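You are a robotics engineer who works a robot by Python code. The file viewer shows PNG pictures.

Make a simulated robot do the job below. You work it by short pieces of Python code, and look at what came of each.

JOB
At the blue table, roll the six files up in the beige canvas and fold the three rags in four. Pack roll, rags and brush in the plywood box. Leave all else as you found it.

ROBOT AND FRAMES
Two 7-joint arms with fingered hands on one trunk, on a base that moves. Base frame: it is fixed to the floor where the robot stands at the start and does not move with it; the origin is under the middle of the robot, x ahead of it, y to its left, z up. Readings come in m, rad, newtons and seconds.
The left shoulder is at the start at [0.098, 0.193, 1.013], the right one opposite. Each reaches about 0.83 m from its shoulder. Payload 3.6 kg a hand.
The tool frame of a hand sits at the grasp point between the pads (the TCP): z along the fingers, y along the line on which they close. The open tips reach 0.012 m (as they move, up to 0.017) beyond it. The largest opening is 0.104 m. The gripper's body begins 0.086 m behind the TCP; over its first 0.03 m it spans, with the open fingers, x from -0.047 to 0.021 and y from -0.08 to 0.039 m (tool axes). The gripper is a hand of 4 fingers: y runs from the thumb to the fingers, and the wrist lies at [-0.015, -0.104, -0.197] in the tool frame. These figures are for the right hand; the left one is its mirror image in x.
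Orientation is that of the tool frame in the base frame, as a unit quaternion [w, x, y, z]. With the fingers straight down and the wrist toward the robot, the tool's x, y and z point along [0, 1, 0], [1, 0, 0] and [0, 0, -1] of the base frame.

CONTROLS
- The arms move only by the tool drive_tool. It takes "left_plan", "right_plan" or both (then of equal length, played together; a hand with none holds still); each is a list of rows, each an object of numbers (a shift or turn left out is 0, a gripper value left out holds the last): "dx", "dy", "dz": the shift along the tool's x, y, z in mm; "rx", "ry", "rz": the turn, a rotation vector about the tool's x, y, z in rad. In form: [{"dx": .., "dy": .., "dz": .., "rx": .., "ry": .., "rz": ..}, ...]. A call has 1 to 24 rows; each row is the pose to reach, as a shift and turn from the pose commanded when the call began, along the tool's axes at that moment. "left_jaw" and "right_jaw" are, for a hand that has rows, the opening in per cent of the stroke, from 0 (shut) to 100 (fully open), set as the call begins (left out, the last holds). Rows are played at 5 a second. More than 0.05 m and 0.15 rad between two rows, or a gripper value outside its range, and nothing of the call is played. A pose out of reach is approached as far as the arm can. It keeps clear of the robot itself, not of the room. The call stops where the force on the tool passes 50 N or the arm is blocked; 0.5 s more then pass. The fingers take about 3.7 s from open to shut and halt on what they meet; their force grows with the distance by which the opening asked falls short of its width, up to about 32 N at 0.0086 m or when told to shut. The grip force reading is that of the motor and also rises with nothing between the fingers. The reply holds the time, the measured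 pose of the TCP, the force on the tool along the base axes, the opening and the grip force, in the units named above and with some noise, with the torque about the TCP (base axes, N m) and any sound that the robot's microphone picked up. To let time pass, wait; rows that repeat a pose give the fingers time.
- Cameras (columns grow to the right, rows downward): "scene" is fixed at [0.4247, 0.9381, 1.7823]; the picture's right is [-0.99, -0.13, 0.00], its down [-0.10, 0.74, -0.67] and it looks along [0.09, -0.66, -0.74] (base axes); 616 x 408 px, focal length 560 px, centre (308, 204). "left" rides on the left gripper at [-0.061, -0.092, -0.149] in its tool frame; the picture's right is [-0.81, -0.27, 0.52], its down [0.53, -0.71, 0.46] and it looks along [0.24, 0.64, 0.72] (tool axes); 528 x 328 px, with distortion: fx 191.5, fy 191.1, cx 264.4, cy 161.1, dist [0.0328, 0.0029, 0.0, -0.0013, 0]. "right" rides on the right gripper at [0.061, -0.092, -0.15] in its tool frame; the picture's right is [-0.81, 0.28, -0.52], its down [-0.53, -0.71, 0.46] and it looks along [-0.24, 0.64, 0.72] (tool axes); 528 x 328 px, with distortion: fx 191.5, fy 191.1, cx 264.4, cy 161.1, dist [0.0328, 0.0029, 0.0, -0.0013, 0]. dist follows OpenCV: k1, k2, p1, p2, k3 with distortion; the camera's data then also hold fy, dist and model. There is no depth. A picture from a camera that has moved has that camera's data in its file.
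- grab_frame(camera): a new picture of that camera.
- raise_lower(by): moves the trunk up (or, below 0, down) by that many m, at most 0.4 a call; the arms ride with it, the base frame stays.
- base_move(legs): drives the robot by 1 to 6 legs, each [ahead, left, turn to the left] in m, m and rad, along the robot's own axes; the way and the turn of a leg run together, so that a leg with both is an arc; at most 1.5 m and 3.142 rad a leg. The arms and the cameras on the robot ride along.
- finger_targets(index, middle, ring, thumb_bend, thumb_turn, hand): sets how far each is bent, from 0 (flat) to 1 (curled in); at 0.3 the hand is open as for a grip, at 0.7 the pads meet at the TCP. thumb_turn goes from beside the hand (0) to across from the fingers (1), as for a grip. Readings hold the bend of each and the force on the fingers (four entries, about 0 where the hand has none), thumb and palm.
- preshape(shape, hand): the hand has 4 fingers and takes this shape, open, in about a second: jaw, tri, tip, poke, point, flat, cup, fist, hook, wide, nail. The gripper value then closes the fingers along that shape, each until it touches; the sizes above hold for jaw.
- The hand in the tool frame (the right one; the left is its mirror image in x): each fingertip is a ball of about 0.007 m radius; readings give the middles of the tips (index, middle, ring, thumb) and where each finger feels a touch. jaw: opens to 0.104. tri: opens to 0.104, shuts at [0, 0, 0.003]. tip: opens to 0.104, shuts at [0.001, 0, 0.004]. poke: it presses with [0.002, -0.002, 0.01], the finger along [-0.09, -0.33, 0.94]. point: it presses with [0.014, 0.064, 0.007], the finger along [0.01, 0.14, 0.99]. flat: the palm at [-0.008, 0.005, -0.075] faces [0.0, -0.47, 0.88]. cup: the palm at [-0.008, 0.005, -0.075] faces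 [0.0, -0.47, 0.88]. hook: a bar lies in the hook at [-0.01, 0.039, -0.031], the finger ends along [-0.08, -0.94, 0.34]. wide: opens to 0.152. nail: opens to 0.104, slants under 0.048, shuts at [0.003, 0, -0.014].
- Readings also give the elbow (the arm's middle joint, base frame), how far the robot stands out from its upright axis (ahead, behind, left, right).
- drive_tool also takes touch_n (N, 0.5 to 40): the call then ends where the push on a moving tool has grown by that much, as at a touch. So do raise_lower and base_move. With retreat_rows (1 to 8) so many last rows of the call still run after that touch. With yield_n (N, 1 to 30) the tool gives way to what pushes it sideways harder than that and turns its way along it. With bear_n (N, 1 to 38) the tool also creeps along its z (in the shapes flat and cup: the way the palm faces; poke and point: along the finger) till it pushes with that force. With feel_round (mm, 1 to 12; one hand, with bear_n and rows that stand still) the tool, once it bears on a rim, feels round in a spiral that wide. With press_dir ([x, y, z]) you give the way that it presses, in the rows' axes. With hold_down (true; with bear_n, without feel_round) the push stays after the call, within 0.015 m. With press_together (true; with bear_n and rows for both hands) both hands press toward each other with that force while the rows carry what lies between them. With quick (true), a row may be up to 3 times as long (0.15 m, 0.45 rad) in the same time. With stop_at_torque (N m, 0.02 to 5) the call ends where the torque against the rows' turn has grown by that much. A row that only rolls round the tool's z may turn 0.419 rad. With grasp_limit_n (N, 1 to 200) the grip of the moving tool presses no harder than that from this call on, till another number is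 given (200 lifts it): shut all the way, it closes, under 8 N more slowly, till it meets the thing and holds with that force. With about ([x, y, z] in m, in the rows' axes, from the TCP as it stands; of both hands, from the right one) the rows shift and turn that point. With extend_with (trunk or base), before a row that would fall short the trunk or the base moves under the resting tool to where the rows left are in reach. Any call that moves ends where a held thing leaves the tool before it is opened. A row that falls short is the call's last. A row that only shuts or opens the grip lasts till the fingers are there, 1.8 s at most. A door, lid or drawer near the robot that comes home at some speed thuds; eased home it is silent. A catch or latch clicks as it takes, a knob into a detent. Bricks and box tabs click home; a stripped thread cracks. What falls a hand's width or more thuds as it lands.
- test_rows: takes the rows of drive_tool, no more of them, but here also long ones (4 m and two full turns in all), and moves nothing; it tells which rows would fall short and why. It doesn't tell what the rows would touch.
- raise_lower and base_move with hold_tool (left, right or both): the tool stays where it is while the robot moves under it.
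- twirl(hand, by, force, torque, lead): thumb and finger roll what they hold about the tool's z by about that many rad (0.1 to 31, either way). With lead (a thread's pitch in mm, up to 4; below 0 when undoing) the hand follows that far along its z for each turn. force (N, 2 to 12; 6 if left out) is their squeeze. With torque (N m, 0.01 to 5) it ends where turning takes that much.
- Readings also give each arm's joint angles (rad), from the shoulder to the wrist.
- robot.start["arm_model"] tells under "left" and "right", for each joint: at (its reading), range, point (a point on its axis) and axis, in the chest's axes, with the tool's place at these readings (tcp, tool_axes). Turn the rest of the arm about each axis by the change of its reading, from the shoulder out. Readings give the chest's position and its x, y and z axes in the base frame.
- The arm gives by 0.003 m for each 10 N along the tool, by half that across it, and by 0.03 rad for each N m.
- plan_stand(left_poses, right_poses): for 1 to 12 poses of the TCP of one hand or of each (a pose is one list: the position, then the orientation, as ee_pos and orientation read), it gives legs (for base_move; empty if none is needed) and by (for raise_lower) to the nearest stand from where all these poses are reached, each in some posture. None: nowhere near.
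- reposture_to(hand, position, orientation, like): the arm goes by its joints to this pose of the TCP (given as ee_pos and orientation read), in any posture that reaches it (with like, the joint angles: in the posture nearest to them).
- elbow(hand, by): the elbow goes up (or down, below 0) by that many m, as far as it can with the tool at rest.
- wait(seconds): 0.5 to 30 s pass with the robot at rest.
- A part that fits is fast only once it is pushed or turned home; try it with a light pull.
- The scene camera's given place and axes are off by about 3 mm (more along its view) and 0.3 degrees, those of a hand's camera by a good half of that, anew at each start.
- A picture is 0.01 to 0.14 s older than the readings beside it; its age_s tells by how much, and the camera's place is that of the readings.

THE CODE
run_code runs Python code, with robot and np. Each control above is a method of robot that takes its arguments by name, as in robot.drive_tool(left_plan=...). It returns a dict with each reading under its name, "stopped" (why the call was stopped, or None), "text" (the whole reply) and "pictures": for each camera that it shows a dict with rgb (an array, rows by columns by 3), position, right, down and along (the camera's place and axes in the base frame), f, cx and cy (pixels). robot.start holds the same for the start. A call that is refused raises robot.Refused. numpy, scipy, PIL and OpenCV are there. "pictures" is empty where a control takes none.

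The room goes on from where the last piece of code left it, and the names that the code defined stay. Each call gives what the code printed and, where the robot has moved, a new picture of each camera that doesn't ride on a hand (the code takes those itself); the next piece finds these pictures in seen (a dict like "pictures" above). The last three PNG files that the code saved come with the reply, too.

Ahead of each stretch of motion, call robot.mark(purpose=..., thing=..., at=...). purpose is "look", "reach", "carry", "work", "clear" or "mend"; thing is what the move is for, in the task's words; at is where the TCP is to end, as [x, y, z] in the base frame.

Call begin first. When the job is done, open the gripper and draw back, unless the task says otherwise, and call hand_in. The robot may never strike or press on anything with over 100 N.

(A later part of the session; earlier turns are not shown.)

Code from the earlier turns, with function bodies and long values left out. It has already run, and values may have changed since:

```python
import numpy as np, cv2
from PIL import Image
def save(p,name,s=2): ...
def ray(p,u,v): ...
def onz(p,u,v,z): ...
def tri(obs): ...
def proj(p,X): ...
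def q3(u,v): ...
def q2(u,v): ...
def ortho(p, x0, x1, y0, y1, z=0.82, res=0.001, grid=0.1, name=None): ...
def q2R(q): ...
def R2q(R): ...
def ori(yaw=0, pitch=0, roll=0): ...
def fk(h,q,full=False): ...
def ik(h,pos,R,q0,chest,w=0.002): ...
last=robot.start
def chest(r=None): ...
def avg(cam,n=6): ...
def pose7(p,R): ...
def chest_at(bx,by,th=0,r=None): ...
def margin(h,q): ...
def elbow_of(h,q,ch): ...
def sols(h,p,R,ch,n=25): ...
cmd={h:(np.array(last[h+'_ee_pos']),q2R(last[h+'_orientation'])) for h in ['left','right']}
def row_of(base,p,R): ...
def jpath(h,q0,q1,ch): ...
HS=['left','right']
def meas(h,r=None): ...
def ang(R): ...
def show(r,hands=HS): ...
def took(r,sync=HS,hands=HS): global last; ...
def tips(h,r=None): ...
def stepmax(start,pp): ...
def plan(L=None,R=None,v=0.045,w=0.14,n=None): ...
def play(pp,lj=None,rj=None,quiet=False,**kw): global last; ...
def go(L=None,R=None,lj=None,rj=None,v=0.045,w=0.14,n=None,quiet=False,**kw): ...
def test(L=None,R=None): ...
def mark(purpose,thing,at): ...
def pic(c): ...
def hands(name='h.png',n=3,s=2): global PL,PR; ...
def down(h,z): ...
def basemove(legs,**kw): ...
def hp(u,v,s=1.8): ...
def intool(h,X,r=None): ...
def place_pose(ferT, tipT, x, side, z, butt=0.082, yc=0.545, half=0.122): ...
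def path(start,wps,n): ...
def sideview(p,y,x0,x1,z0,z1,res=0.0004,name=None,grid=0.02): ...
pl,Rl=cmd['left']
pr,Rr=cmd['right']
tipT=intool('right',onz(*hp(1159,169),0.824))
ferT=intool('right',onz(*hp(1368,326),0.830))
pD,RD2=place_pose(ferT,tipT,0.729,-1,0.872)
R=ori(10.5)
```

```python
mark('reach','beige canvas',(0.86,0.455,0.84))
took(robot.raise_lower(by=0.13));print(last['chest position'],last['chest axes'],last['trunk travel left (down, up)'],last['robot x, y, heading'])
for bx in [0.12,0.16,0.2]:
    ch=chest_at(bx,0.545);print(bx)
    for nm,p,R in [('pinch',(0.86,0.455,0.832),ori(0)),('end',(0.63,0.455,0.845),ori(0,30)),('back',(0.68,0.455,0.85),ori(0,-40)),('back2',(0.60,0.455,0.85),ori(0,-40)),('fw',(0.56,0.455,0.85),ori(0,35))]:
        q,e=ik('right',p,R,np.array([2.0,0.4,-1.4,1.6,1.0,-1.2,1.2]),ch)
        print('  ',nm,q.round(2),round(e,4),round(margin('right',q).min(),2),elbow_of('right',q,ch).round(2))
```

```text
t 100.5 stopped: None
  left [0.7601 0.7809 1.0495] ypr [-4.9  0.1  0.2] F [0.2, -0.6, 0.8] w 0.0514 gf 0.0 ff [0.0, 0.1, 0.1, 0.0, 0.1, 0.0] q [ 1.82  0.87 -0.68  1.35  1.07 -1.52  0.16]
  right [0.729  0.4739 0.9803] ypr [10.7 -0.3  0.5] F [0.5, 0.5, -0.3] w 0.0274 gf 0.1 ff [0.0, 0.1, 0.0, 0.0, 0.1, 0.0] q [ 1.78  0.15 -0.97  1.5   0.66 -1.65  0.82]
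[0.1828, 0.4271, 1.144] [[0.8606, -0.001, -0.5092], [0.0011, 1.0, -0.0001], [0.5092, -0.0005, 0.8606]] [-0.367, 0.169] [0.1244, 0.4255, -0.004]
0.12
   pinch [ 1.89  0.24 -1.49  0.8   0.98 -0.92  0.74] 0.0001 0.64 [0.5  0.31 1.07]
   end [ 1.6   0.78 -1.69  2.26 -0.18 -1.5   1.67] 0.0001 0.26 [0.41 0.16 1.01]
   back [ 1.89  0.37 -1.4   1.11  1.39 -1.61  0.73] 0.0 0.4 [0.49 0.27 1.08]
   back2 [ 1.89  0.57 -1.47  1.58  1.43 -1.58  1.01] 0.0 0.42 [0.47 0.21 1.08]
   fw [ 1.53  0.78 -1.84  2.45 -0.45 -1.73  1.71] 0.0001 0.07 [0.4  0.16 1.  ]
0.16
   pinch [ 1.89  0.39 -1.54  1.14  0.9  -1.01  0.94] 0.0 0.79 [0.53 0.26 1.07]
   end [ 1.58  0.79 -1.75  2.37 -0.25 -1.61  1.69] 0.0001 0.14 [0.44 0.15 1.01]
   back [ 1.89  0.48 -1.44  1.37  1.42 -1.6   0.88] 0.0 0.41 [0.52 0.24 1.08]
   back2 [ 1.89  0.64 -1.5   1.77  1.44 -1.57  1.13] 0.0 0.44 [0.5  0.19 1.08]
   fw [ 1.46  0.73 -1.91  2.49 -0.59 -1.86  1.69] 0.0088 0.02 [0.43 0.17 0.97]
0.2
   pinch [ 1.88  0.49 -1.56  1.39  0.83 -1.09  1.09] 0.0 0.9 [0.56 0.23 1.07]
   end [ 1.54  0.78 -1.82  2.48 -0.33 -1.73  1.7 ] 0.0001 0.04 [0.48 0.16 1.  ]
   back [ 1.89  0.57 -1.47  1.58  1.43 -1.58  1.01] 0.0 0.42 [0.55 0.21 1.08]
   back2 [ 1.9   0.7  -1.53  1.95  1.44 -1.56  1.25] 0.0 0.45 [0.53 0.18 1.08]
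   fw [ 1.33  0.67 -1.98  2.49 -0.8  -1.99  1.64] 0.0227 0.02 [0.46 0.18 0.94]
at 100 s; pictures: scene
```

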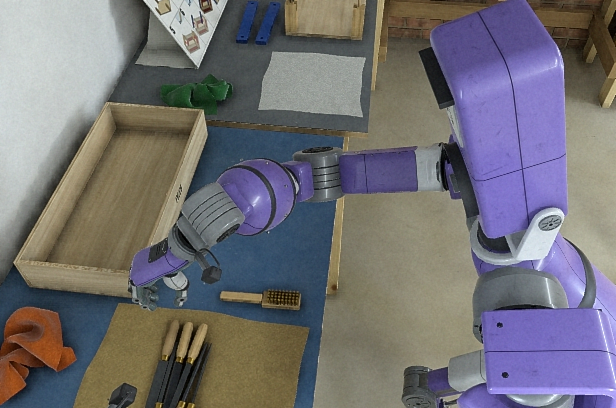

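```python
basemove([[0.0,0.12,0.0]],hold_tool='both');print(last['robot x, y, heading'])
YL,YR=0.637,0.453
mark('reach','beige canvas',(0.846,YR,0.833))
W=dict(L=[((0.825,0.67,0.93),ori(0)),((0.846,YL,0.862),ori(0))],R=[((0.82,0.457,0.92),ori(2)),((0.846,YR,0.862),ori(0))])
test(**W)
go(**W,lj=35,rj=35)
hands('hands.png',s=1.8)
def both(x0,x1,y0,y1,z=0.822,res=0.0005,name='top.png',grid=0.05,cams=None):
    ims=[np.array(ortho(p,x0,x1,y0,y1,z=z,res=res,grid=grid)) for p in (cams or [PL,PR])]
    Image.fromarray(np.hstack(ims)).save(name)
both(0.6,0.95,0.33,0.76)
```

```text
t 103.5 stopped: None
  left [0.7589 0.78   1.0498] ypr [-4.9  0.2  0.3] F [0.2, -0.1, 0.8] w 0.0514 gf 0.0 ff [0.0, 0.0, 0.0, 0.0, 0.0, 0.1] q [ 1.83  0.7  -0.74  1.53  0.95 -1.62  0.44]
  right [0.728  0.4737 0.9812] ypr [10.7 -0.2  0.4] F [0.2, 0.6, -0.2] w 0.0274 gf 0.2 ff [0.0, 0.1, 0.0, 0.0, 0.0, 0.1] q [ 1.7   0.44 -0.84  1.7   0.76 -1.65  0.69]
[0.1176, 0.5464, -0.002]
every row is in reach
t 105.6 stopped: None
  left [0.8458 0.6374 0.8614] ypr [ 0.1 -0.2  0.1] F [0.3, 0.0, 0.9] w 0.0348 gf 0.0 ff [0.0, 0.1, 0.0, 0.0, 0.0, 0.1] q [ 1.7   0.24 -0.97  1.    0.6  -1.21  0.63]
  right [0.846  0.4537 0.8619] ypr [-0.2 -0.2  0.1] F [-0.2, 0.4, -0.7] w 0.0366 gf 0.0 ff [0.1, 0.0, 0.1, 0.0, 0.0, 0.0] q [ 1.67  0.23 -0.9   1.    0.56 -1.22  0.59]
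   left joints allow a turn about the tool's z of: [0.873, -0.873] | right joints allow a turn about the tool's z of: [0.873, -0.873]
at 106 s; pictures: scene, hands.png, top.png
```

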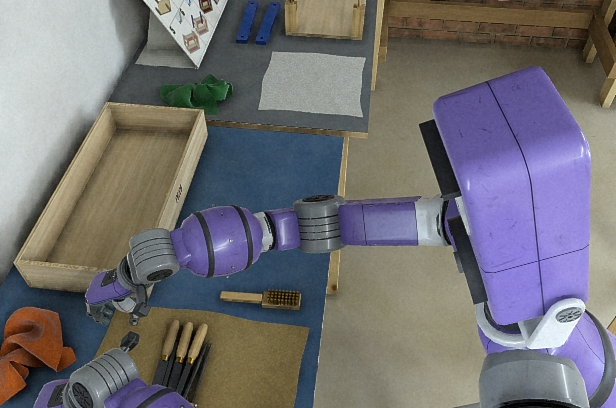

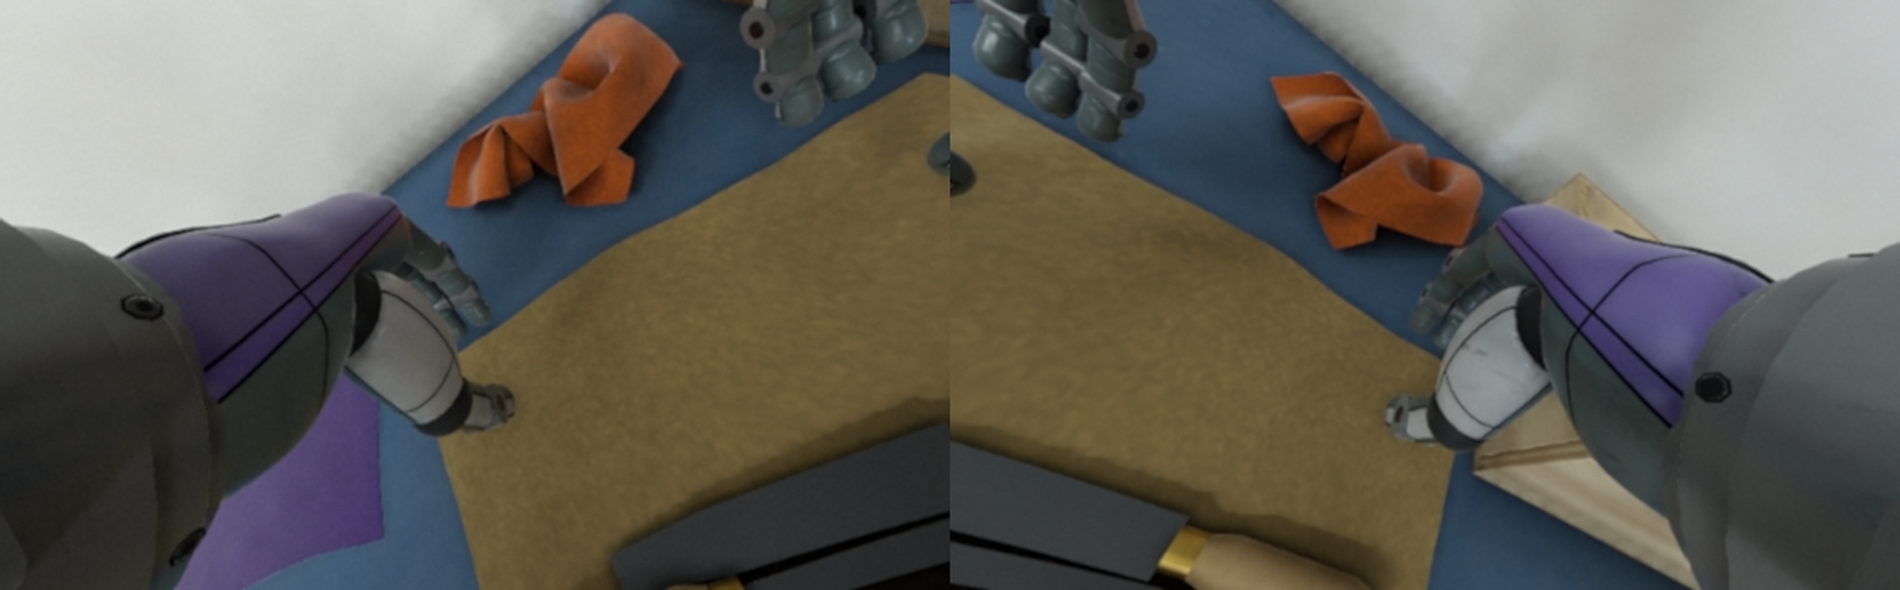

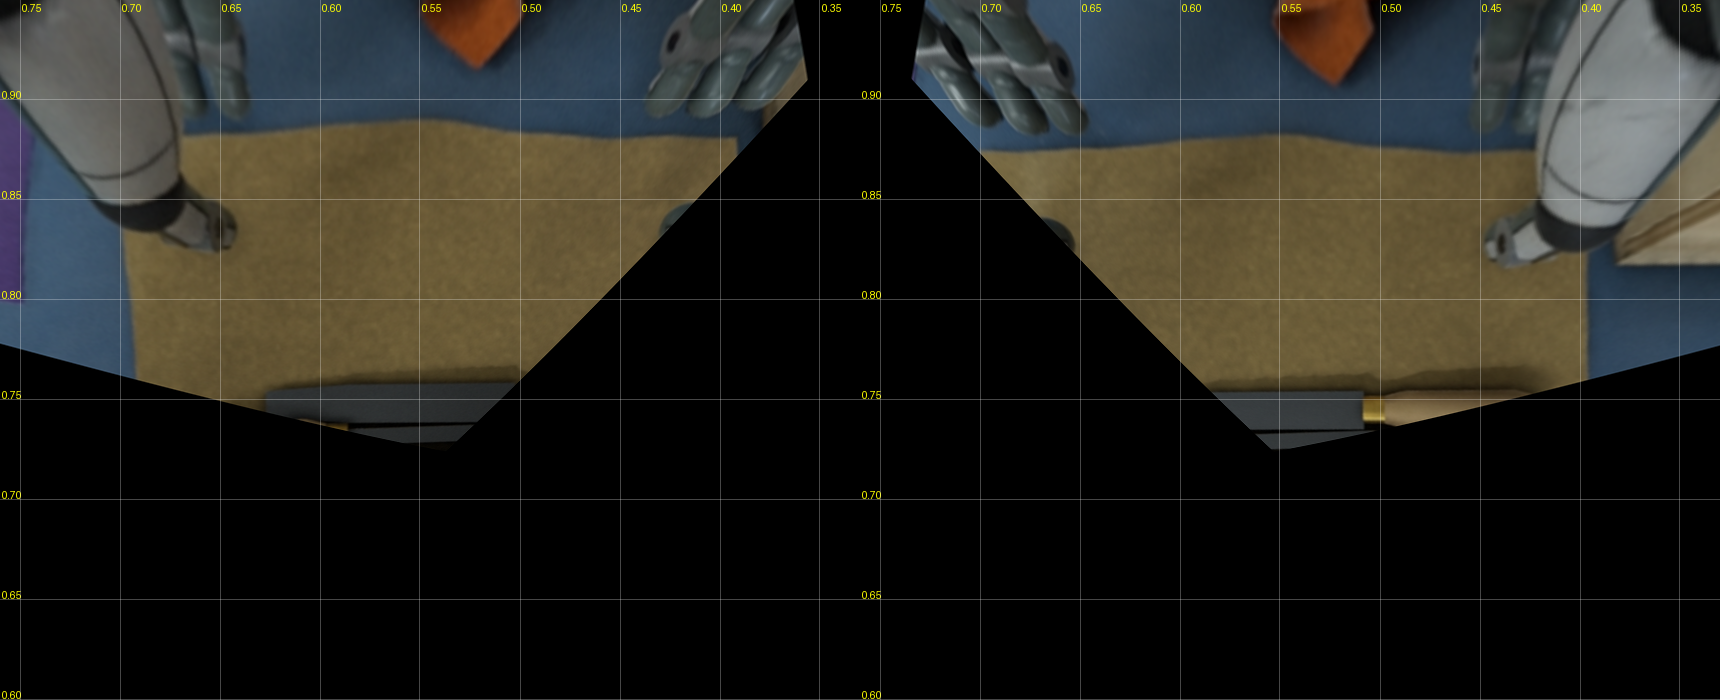

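```python
go(L=[((0.846,YL,0.834),ori(0))],R=[((0.846,YR,0.834),ori(0))],n=4,quiet=True)
def still(hs,n,**kw):
    return play({h:[cmd[h]]*n for h in hs},**kw)
r=still(HS,4,bear_n=7)
r=still(HS,8,lj=0,rj=0,bear_n=7,grasp_limit_n=28)
for h in HS: print(last[h+'_fingertips'])
hands('hands.png',s=1.8)
```

```text
t 108.1 stopped: None
  left [0.8461 0.6372 0.8328] ypr [ 0.2  0.3 -0. ] F [1.2, 0.1, 7.6] w 0.0359 gf 0.1 ff [0.0, 0.1, 0.0, 0.0, 0.0, 0.0] q [ 1.66  0.23 -0.98  0.96  0.57 -1.14  0.63]
  right [0.8467 0.4534 0.8322] ypr [-0.1  0.4  0.1] F [-0.2, -1.1, 8.5] w 0.0363 gf 0.0 ff [0.0, 0.0, 0.0, 0.0, 0.0, 0.0] q [ 1.63  0.22 -0.91  0.96  0.53 -1.15  0.59]
   left joints allow a turn about the tool's z of: [0.873, -0.873] | right joints allow a turn about the tool's z of: [0.873, -0.873]
t 111.9 stopped: None
  left [0.8453 0.6372 0.8328] ypr [ 0.2  0.2 -0. ] F [0.3, 0.6, 7.6] w 0.0 gf 27.8 ff [0.0, 0.0, 0.0, 0.0, 0.0, 0.0] q [ 1.66  0.23 -0.98  0.96  0.57 -1.14  0.63]
  right [0.8454 0.455  0.8314] ypr [ 0.  -0.   0.2] F [-1.3, 0.7, 7.0] w 0.0 gf 28.2 ff [0.0, 0.0, 0.1, 0.0, 0.0, 0.0] q [ 1.63  0.21 -0.91  0.96  0.53 -1.15  0.59]
   left joints allow a turn about the tool's z of: [0.873, -0.873] | right joints allow a turn about the tool's z of: [0.873, -0.873]
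[[-0.0069, 0.0041, 0.0035], [0.0076, 0.002, 0.0033], [0.0273, 0.0003, 0.0006], [-0.0004, -0.0085, 0.0035]]
[[0.0063, -0.0011, 0.0031], [-0.0113, -0.0005, 0.003], [-0.0272, 0.0002, 0.0002], [-0.0011, -0.0129, 0.0019]]
at 112 s; pictures: scene, hands.png
```

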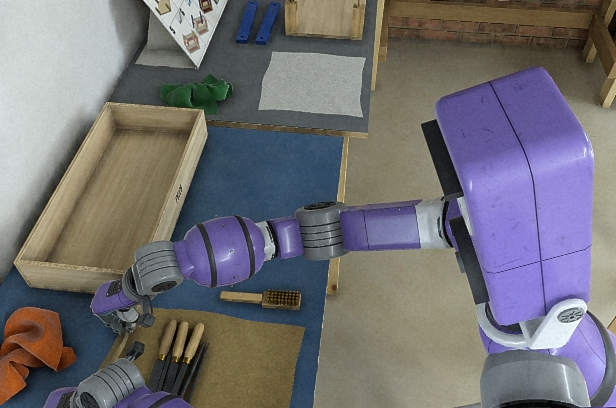

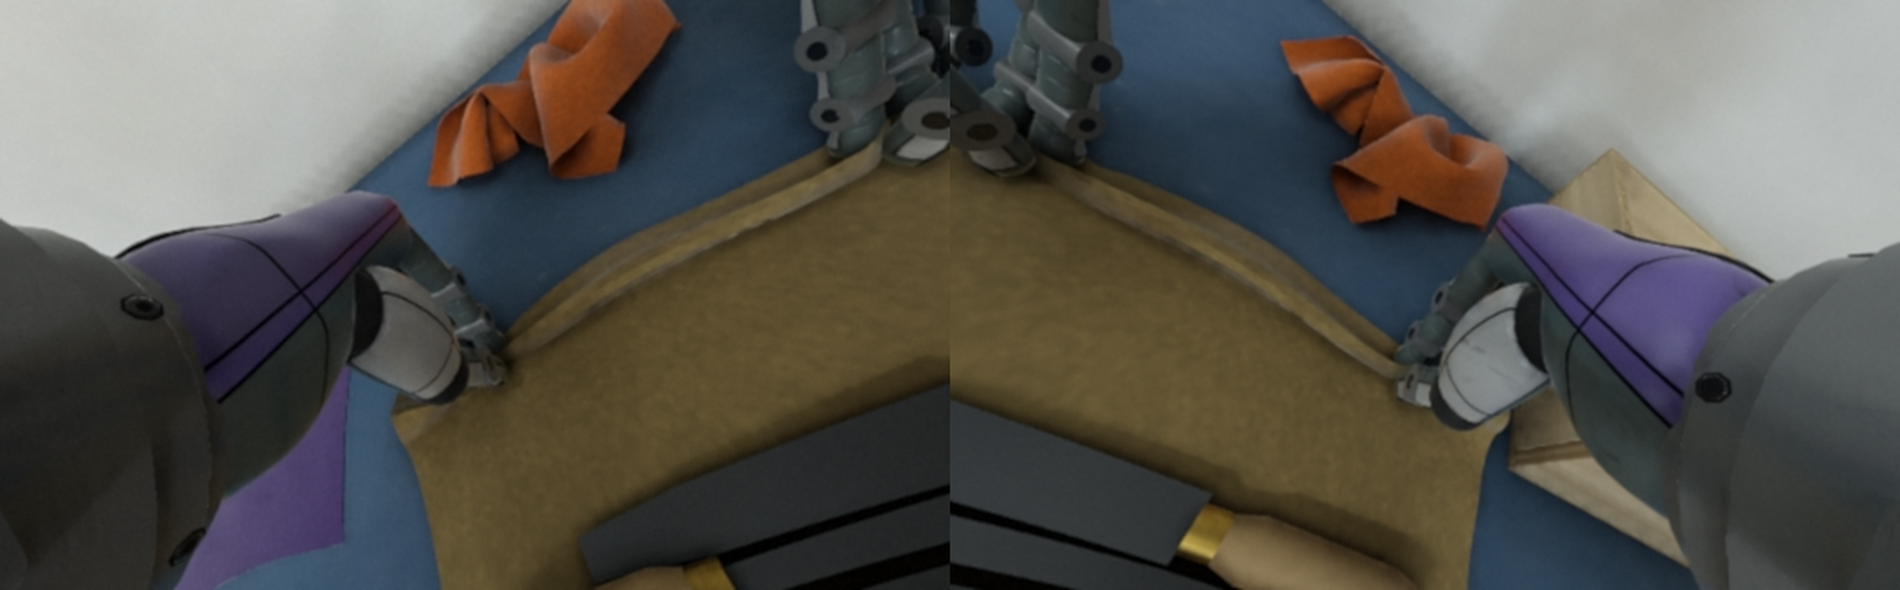

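```python
def sym(wps,yl=None,yr=None):
    # (x,z,pitch) waypoints for both hands
    yl=yl or YL;yr=yr or YR
    return dict(L=[((x,yl,z),ori(0,pt)) for x,z,pt in wps],R=[((x,yr,z),ori(0,pt)) for x,z,pt in wps])
mark('work','beige canvas',(0.66,YR,0.858))
go(**sym([(0.835,0.855,0),(0.815,0.885,4),(0.765,0.912,10)]),v=0.018)
hands('hands.png',s=1.8)
```

```text
t 114.1 stopped: None
  left [0.7653 0.6368 0.9082] ypr [-0.3  9.7  0.1] F [-0.2, -3.0, 0.7] w 0.0 gf 28.2 ff [0.0, 0.0, 0.0, 0.0, 0.0, 0.1] q [ 1.56  0.49 -0.96  1.7   0.45 -1.42  0.9 ]
  right [0.7654 0.452  0.9073] ypr [-0.1  9.9  0.2] F [0.0, 3.4, -0.8] w 0.0 gf 27.4 ff [0.0, 0.0, 0.0, 0.1, 0.0, 0.0] q [ 1.5   0.47 -0.88  1.7   0.41 -1.44  0.85]
   left joints allow a turn about the tool's z of: [2.094, -1.047] | right joints allow a turn about the tool's z of: [1.047, -2.094]
at 114 s; pictures: scene, hands.png
```

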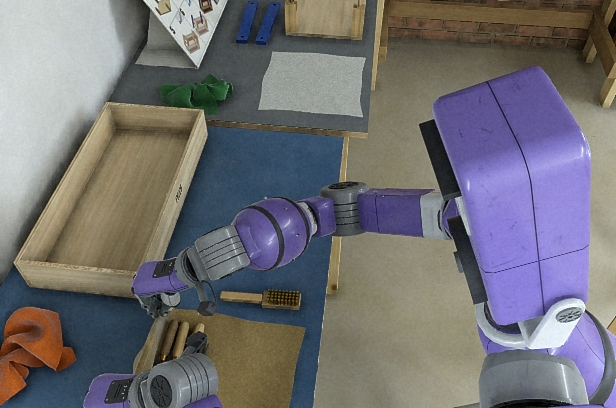

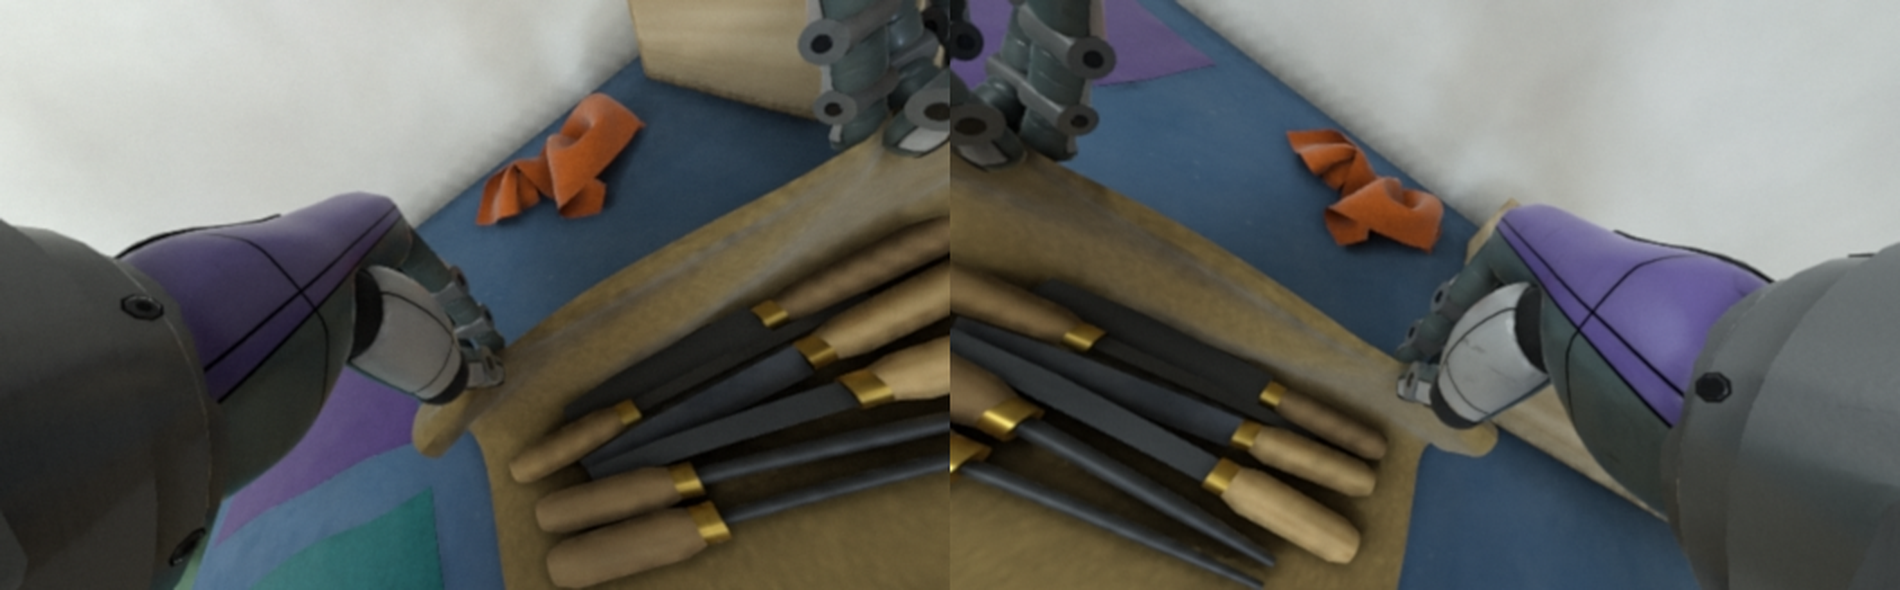

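```python
def sync():
    for h in HS: cmd[h]=meas(h)
sync()
for nm,uv,z in [('C butt',(556,566),0.831),('C fer',(710,520),0.831),('E fer',(625,412),0.831),('B fer',(768,314),0.831),('F fer R',(1220,478),0.831),('B fer R',(1272,394),0.831),('C tip R',(1262,582),0.824)]:
    print(nm,onz(*hp(*uv),z))
go(**sym([(0.73,0.905,15),(0.695,0.885,20),(0.675,0.865,25)],yl=0.6355,yr=0.4535),v=0.015)
hands('hands.png',s=1.8)
```

```text
C butt [0.6899 0.6605 0.831 ]
C fer [0.6852 0.5844 0.831 ]
E fer [0.7414 0.5923 0.831 ]
B fer [0.7552 0.5016 0.831 ]
F fer R [0.7028 0.504  0.831 ]
B fer R [0.749  0.5041 0.831 ]
C tip R [0.6751 0.4637 0.824 ]
t 116.3 stopped: None
  left [0.6747 0.6359 0.8642] ypr [-0.1 24.9 -0.1] F [0.2, -1.3, 1.2] w 0.0 gf 27.6 ff [0.0, 0.1, 0.0, 0.0, 0.1, 0.0] q [ 1.25  0.66 -1.08  2.15 -0.04 -1.4   1.19]
  right [0.675  0.4531 0.8652] ypr [-0.  25.  -0.2] F [0.2, 1.4, -0.3] w 0.0 gf 28.0 ff [0.0, 0.1, 0.1, 0.0, 0.0, 0.0] q [ 1.18  0.64 -0.99  2.15 -0.06 -1.4   1.12]
   left joints allow a turn about the tool's z of: [4.712, -1.222] | right joints allow a turn about the tool's z of: [1.222, -4.712]
at 117 s; pictures: scene, hands.png
```

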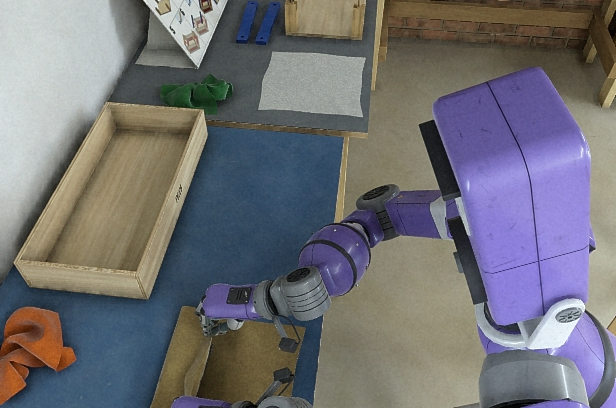

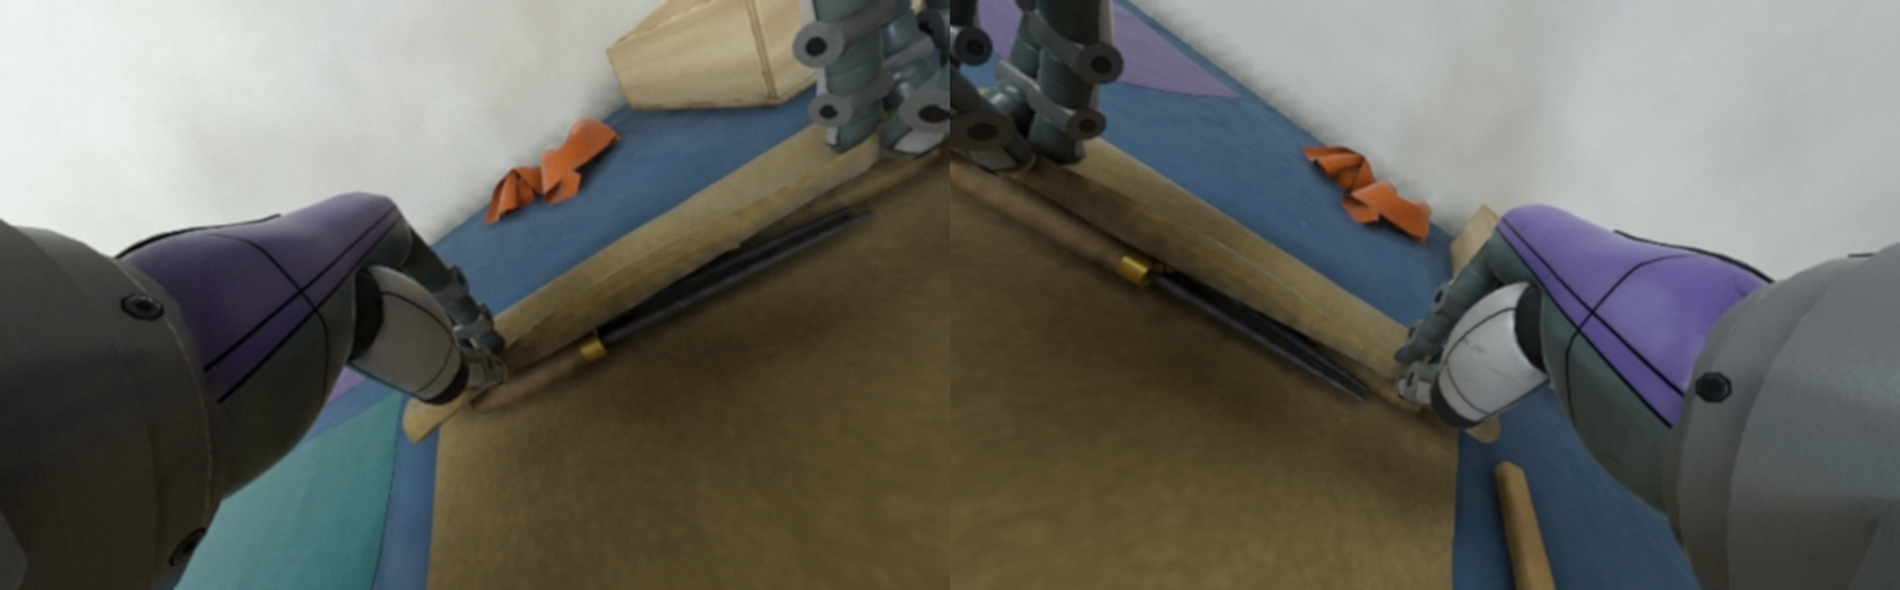

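```python
print('C fer',tri([hp(594,348),hp(1135,269)]),'C tip',tri([hp(870,212),hp(1366,399)]))
S1=avg('scene',6)
def crop(p,u0,v0,u1,v1,s,name):
    Image.fromarray(p['rgb'][v0:v1,u0:u1]).resize((int((u1-u0)*s),int((v1-v0)*s)),Image.LANCZOS).save(name)
crop(S1,120,270,340,408,6,'crop.png')
ortho(S1,0.42,0.85,0.3,0.65,z=0.835,res=0.0005,grid=0.025,name='top.png')
```

```text
C fer (array([0.6673, 0.5842, 0.8362]), [0.0029, 0.0029]) C tip (array([0.6631, 0.4658, 0.835 ]), [0.0027, 0.0027])
at 117 s; pictures: crop.png, top.png
```

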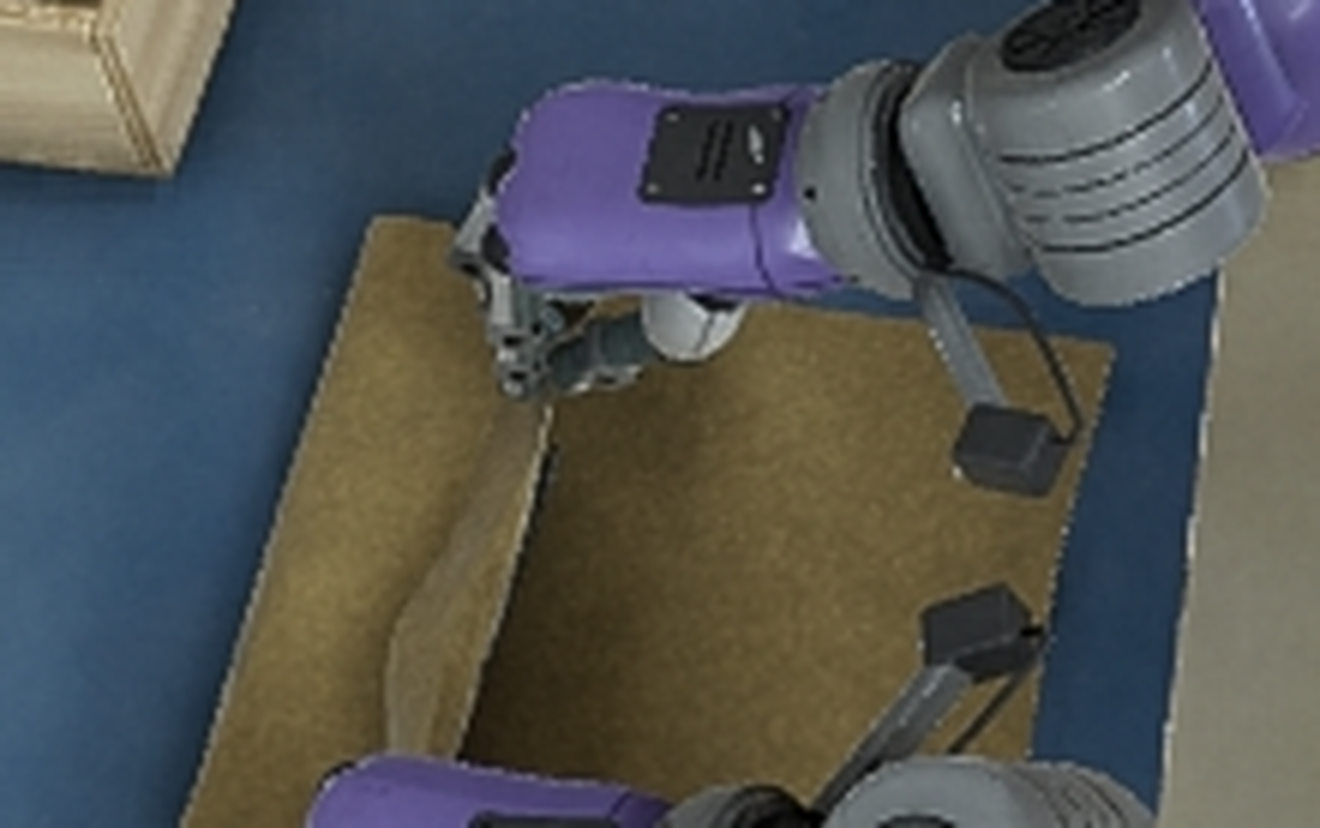

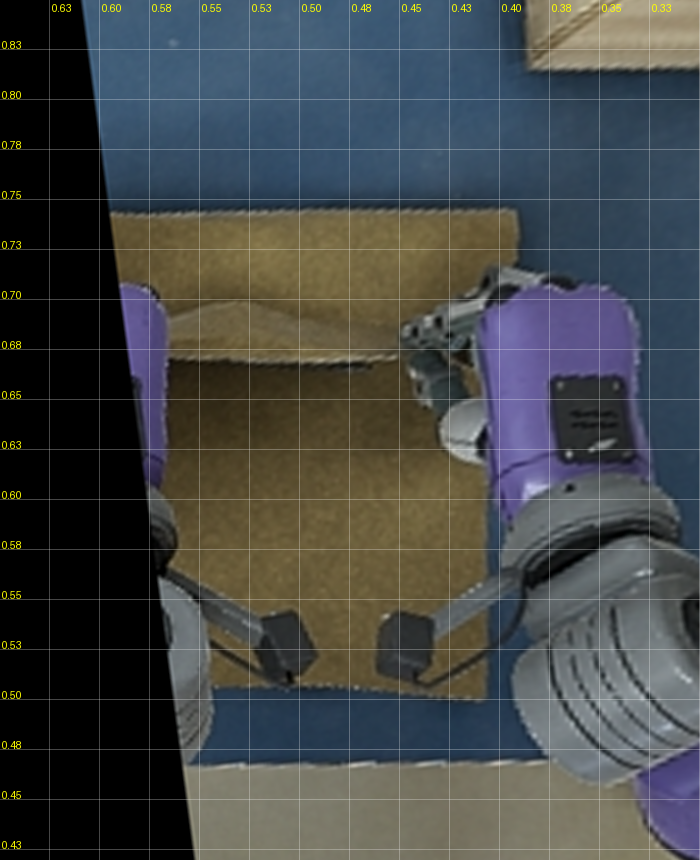

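```python
go(**sym([(0.655,0.858,26),(0.643,0.846,27),(0.642,0.838,28)],yl=0.6355,yr=0.4535),v=0.01)
hands('hands.png',s=1.8)
S1=avg('scene',6);ortho(S1,0.42,0.85,0.3,0.65,z=0.835,res=0.0005,grid=0.025,name='top.png')
```

```text
t 118.8 stopped: None
  left [0.642  0.6358 0.8374] ypr [-0.1 28.  -0.1] F [0.2, -1.1, 2.1] w 0.0 gf 28.0 ff [0.0, 0.0, 0.0, 0.0, 0.5, 0.0] q [ 1.12  0.7  -1.12  2.22 -0.24 -1.39  1.27]
  right [0.6423 0.4532 0.8382] ypr [ 0.2 28.2 -0.5] F [0.4, 1.7, -0.3] w 0.0 gf 28.3 ff [0.1, 0.0, 0.1, 0.1, 0.1, 0.0] q [ 1.05  0.68 -1.04  2.22 -0.26 -1.37  1.2 ]
   left joints allow a turn about the tool's z of: [5.411, -1.222] | right joints allow a turn about the tool's z of: [1.222, -5.236]
at 119 s; pictures: scene, hands.png, top.png
```

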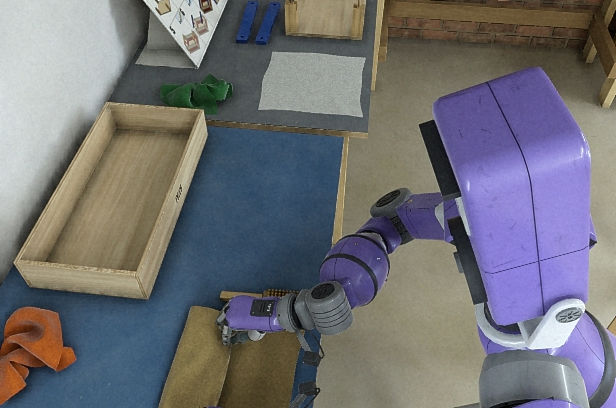

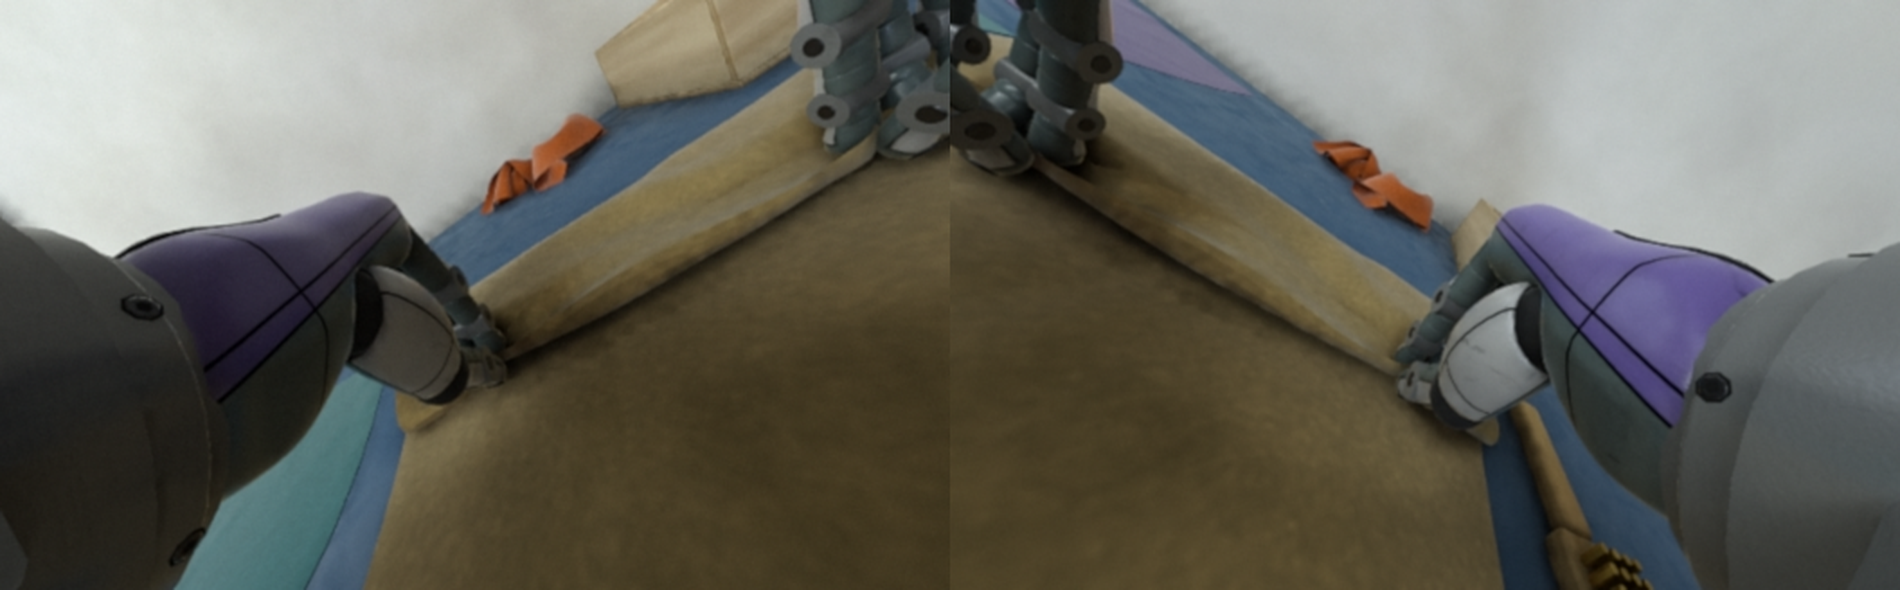

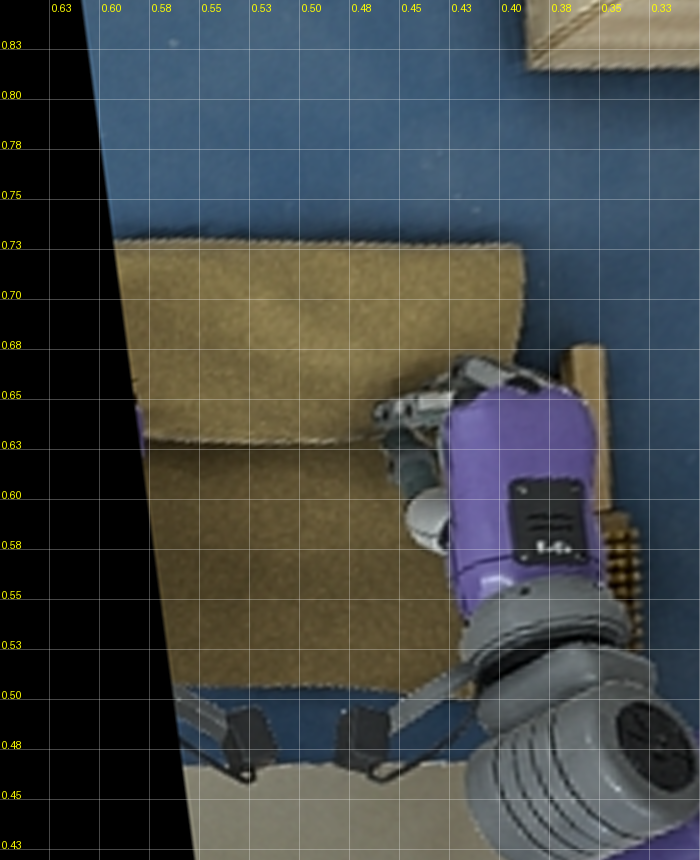

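```python
sync()
mark('reach','beige canvas',(0.68,YR,0.84))
go(**sym([(0.636,0.842,26)]),lj=100,rj=100,n=3,quiet=True)
go(**sym([(0.635,0.865,20),(0.665,0.885,8),(0.683,0.878,0)]),n=9)
hands('hands.png',s=1.8)
S1=avg('scene',6);ortho(S1,0.42,0.85,0.3,0.65,z=0.835,res=0.0005,grid=0.025,name='top.png')
```

```text
OFF left [0.0032 0.0001 0.0137]
OFF right [ 0.0023 -0.001   0.0131]
OFF left [-0.0024 -0.0003 -0.0136]
OFF right [-0.0024  0.0003 -0.013 ]
t 122.2 stopped: None
  left [0.6806 0.6367 0.8644] ypr [-0.2 -0.5  0.2] F [0.5, -0.5, 0.7] w 0.0984 gf 0.1 ff [0.1, 0.1, 0.1, 0.1, 0.1, 0.1] q [ 1.42  0.54 -0.93  1.91  0.52 -1.61  0.96]
  right [0.6806 0.4533 0.865 ] ypr [-0.2 -0.3 -0.2] F [0.0, 0.6, 0.0] w 0.098 gf 0.1 ff [0.0, 0.1, 0.0, 0.0, 0.0, 0.0] q [ 1.36  0.52 -0.86  1.92  0.48 -1.63  0.91]
   left joints allow a turn about the tool's z of: [2.967, -2.269] | right joints allow a turn about the tool's z of: [2.269, -2.967]
at 122 s; pictures: scene, hands.png, top.png
```

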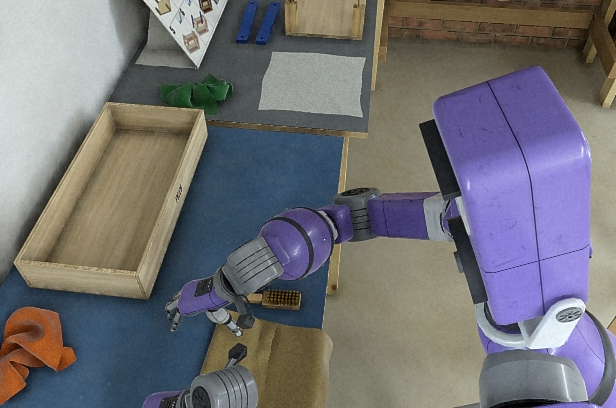

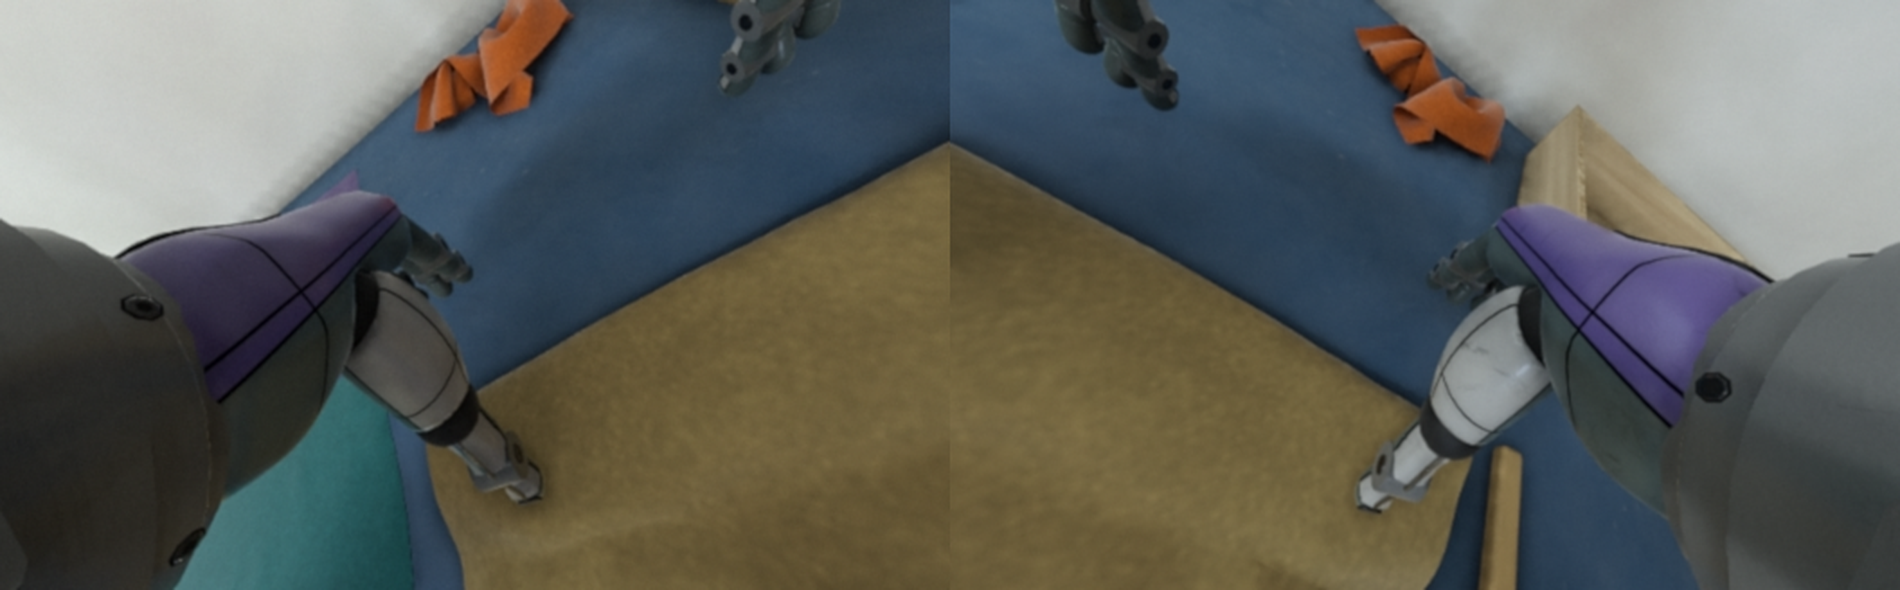

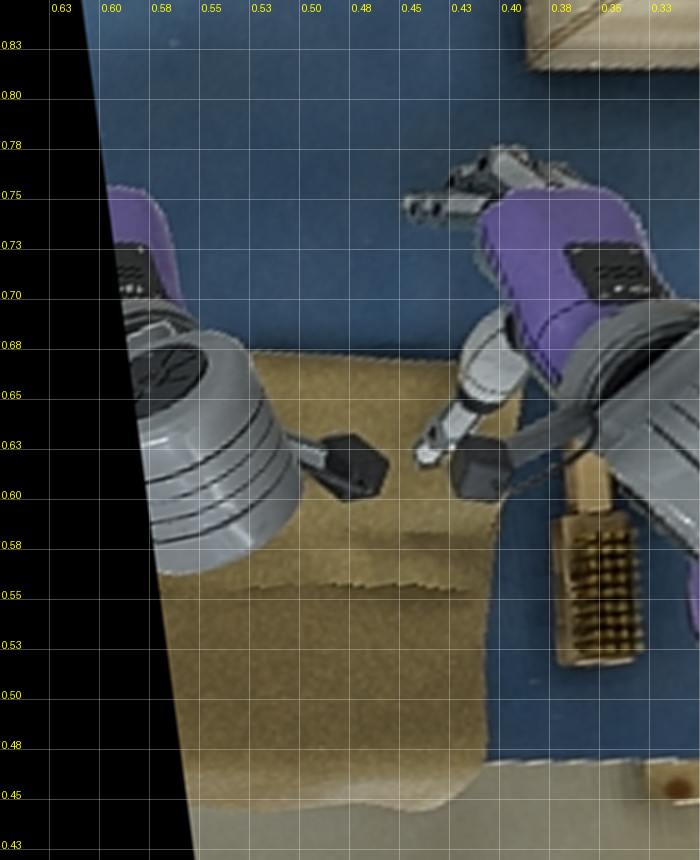

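```python
sync()
for nm,uvs in [('L far',[(500,380),(700,272),(930,152)]),('R far',[(980,160),(1200,282),(1400,398)])]:
    print(nm,[onz(*hp(*uv),0.838)[:2] for uv in uvs])
YL,YR=0.632,0.458
ch=chest()
for p,pt in [((0.70,YR,0.85),45),((0.66,YR,0.85),45),((0.61,YR,0.85),45)]:
    q,e=ik('right',p,ori(0,pt),np.array(last['right_joint angles']),ch);print(q.round(2),round(e,4),elbow_of('right',q,ch))
go(**sym([(0.645,0.868,0),(0.634,0.855,0),(0.634,0.8365,0)]),v=0.02)
hands('hands.png',s=1.8)
```

```text
L far [array([0.677 , 0.6404]), array([0.6744, 0.5237]), array([0.672 , 0.4342])]
R far [array([0.6716, 0.6507]), array([0.6694, 0.5629]), array([0.666 , 0.4465])]
[ 1.07  0.64 -1.1   2.01 -0.62 -1.15  1.41] 0.0001 [0.3462 0.19   0.9109]
[ 1.02  0.68 -1.15  2.13 -0.68 -1.24  1.42] 0.0001 [0.3305 0.1779 0.9104]
[ 0.96  0.73 -1.23  2.27 -0.77 -1.35  1.44] 0.0001 [0.3124 0.1662 0.9101]
t 124.0 stopped: None
  left [0.6334 0.6322 0.8357] ypr [-0.1 -0.2  0.2] F [0.0, 0.0, 0.5] w 0.0984 gf 0.0 ff [0.1, 0.0, 0.0, 0.0, 0.0, 0.0] q [ 1.31  0.59 -0.98  2.07  0.44 -1.63  1.06]
  right [0.6344 0.458  0.8362] ypr [-0.2 -0.2 -0.2] F [0.2, 0.6, -0.7] w 0.098 gf 0.1 ff [0.1, 0.0, 0.0, 0.1, 0.0, 0.0] q [ 1.26  0.57 -0.91  2.07  0.4  -1.65  1.  ]
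   left joints allow a turn about the tool's z of: [4.014, -0.524] | right joints allow a turn about the tool's z of: [0.524, -3.84]
at 124 s; pictures: scene, hands.png
```

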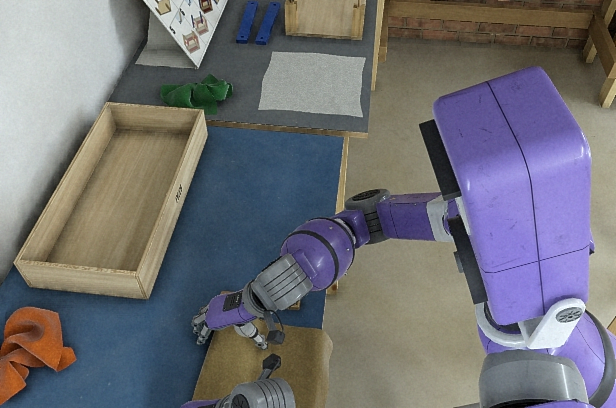

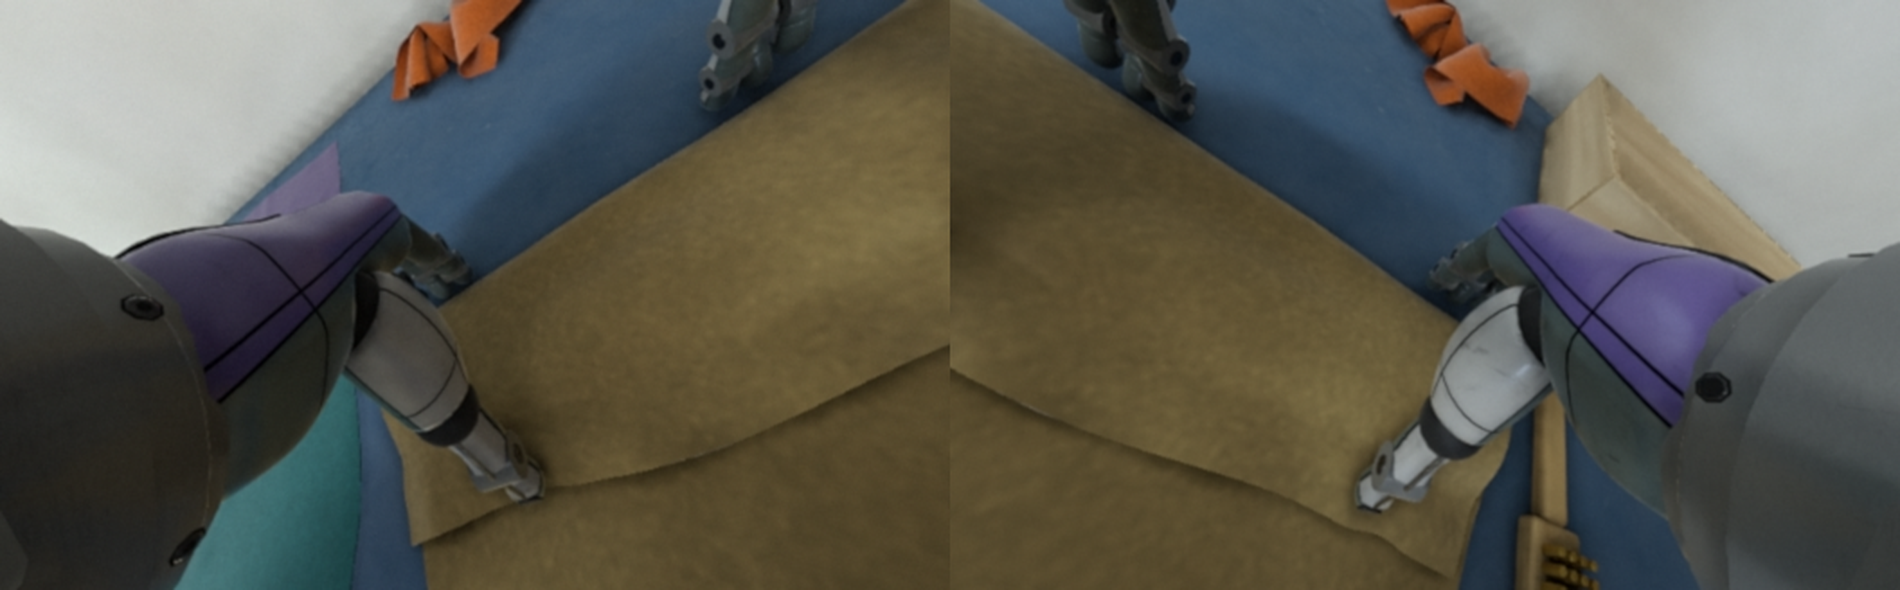

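```python
go(**sym([(0.636,0.835,0)]),lj=0,rj=0,n=10,grasp_limit_n=8)
for h in HS: print(tips(h))
hands('hands.png',s=1.8)
```

```text
t 130.7 stopped: None
  left [0.6349 0.6327 0.8358] ypr [-0.3 -0.2  0.2] F [-0.9, 0.1, 3.6] w 0.0244 gf 7.7 ff [0.0, 0.0, 0.0, 0.0, 0.7, 0.0] q [ 1.32  0.59 -0.98  2.06  0.44 -1.62  1.06]
  right [0.6366 0.4582 0.8392] ypr [-0.1  0.2 -0.1] F [2.3, 0.1, 8.1] w 0.0285 gf 8.0 ff [0.5, 0.8, 0.0, 0.0, 0.0, 0.1] q [ 1.26  0.56 -0.91  2.07  0.4  -1.65  1.  ]
   left joints allow a turn about the tool's z of: [3.84, -0.524] | right joints allow a turn about the tool's z of: [0.524, -3.84]
[[0.6553 0.6268 0.8327]
 [0.6362 0.6455 0.831 ]
 [0.639  0.6601 0.8351]
 [0.6011 0.6328 0.8332]]
[[0.653  0.4649 0.8349]
 [0.6516 0.4474 0.8344]
 [0.6576 0.431  0.8385]
 [0.6037 0.458  0.8356]]
at 132 s; pictures: scene, hands.png
```

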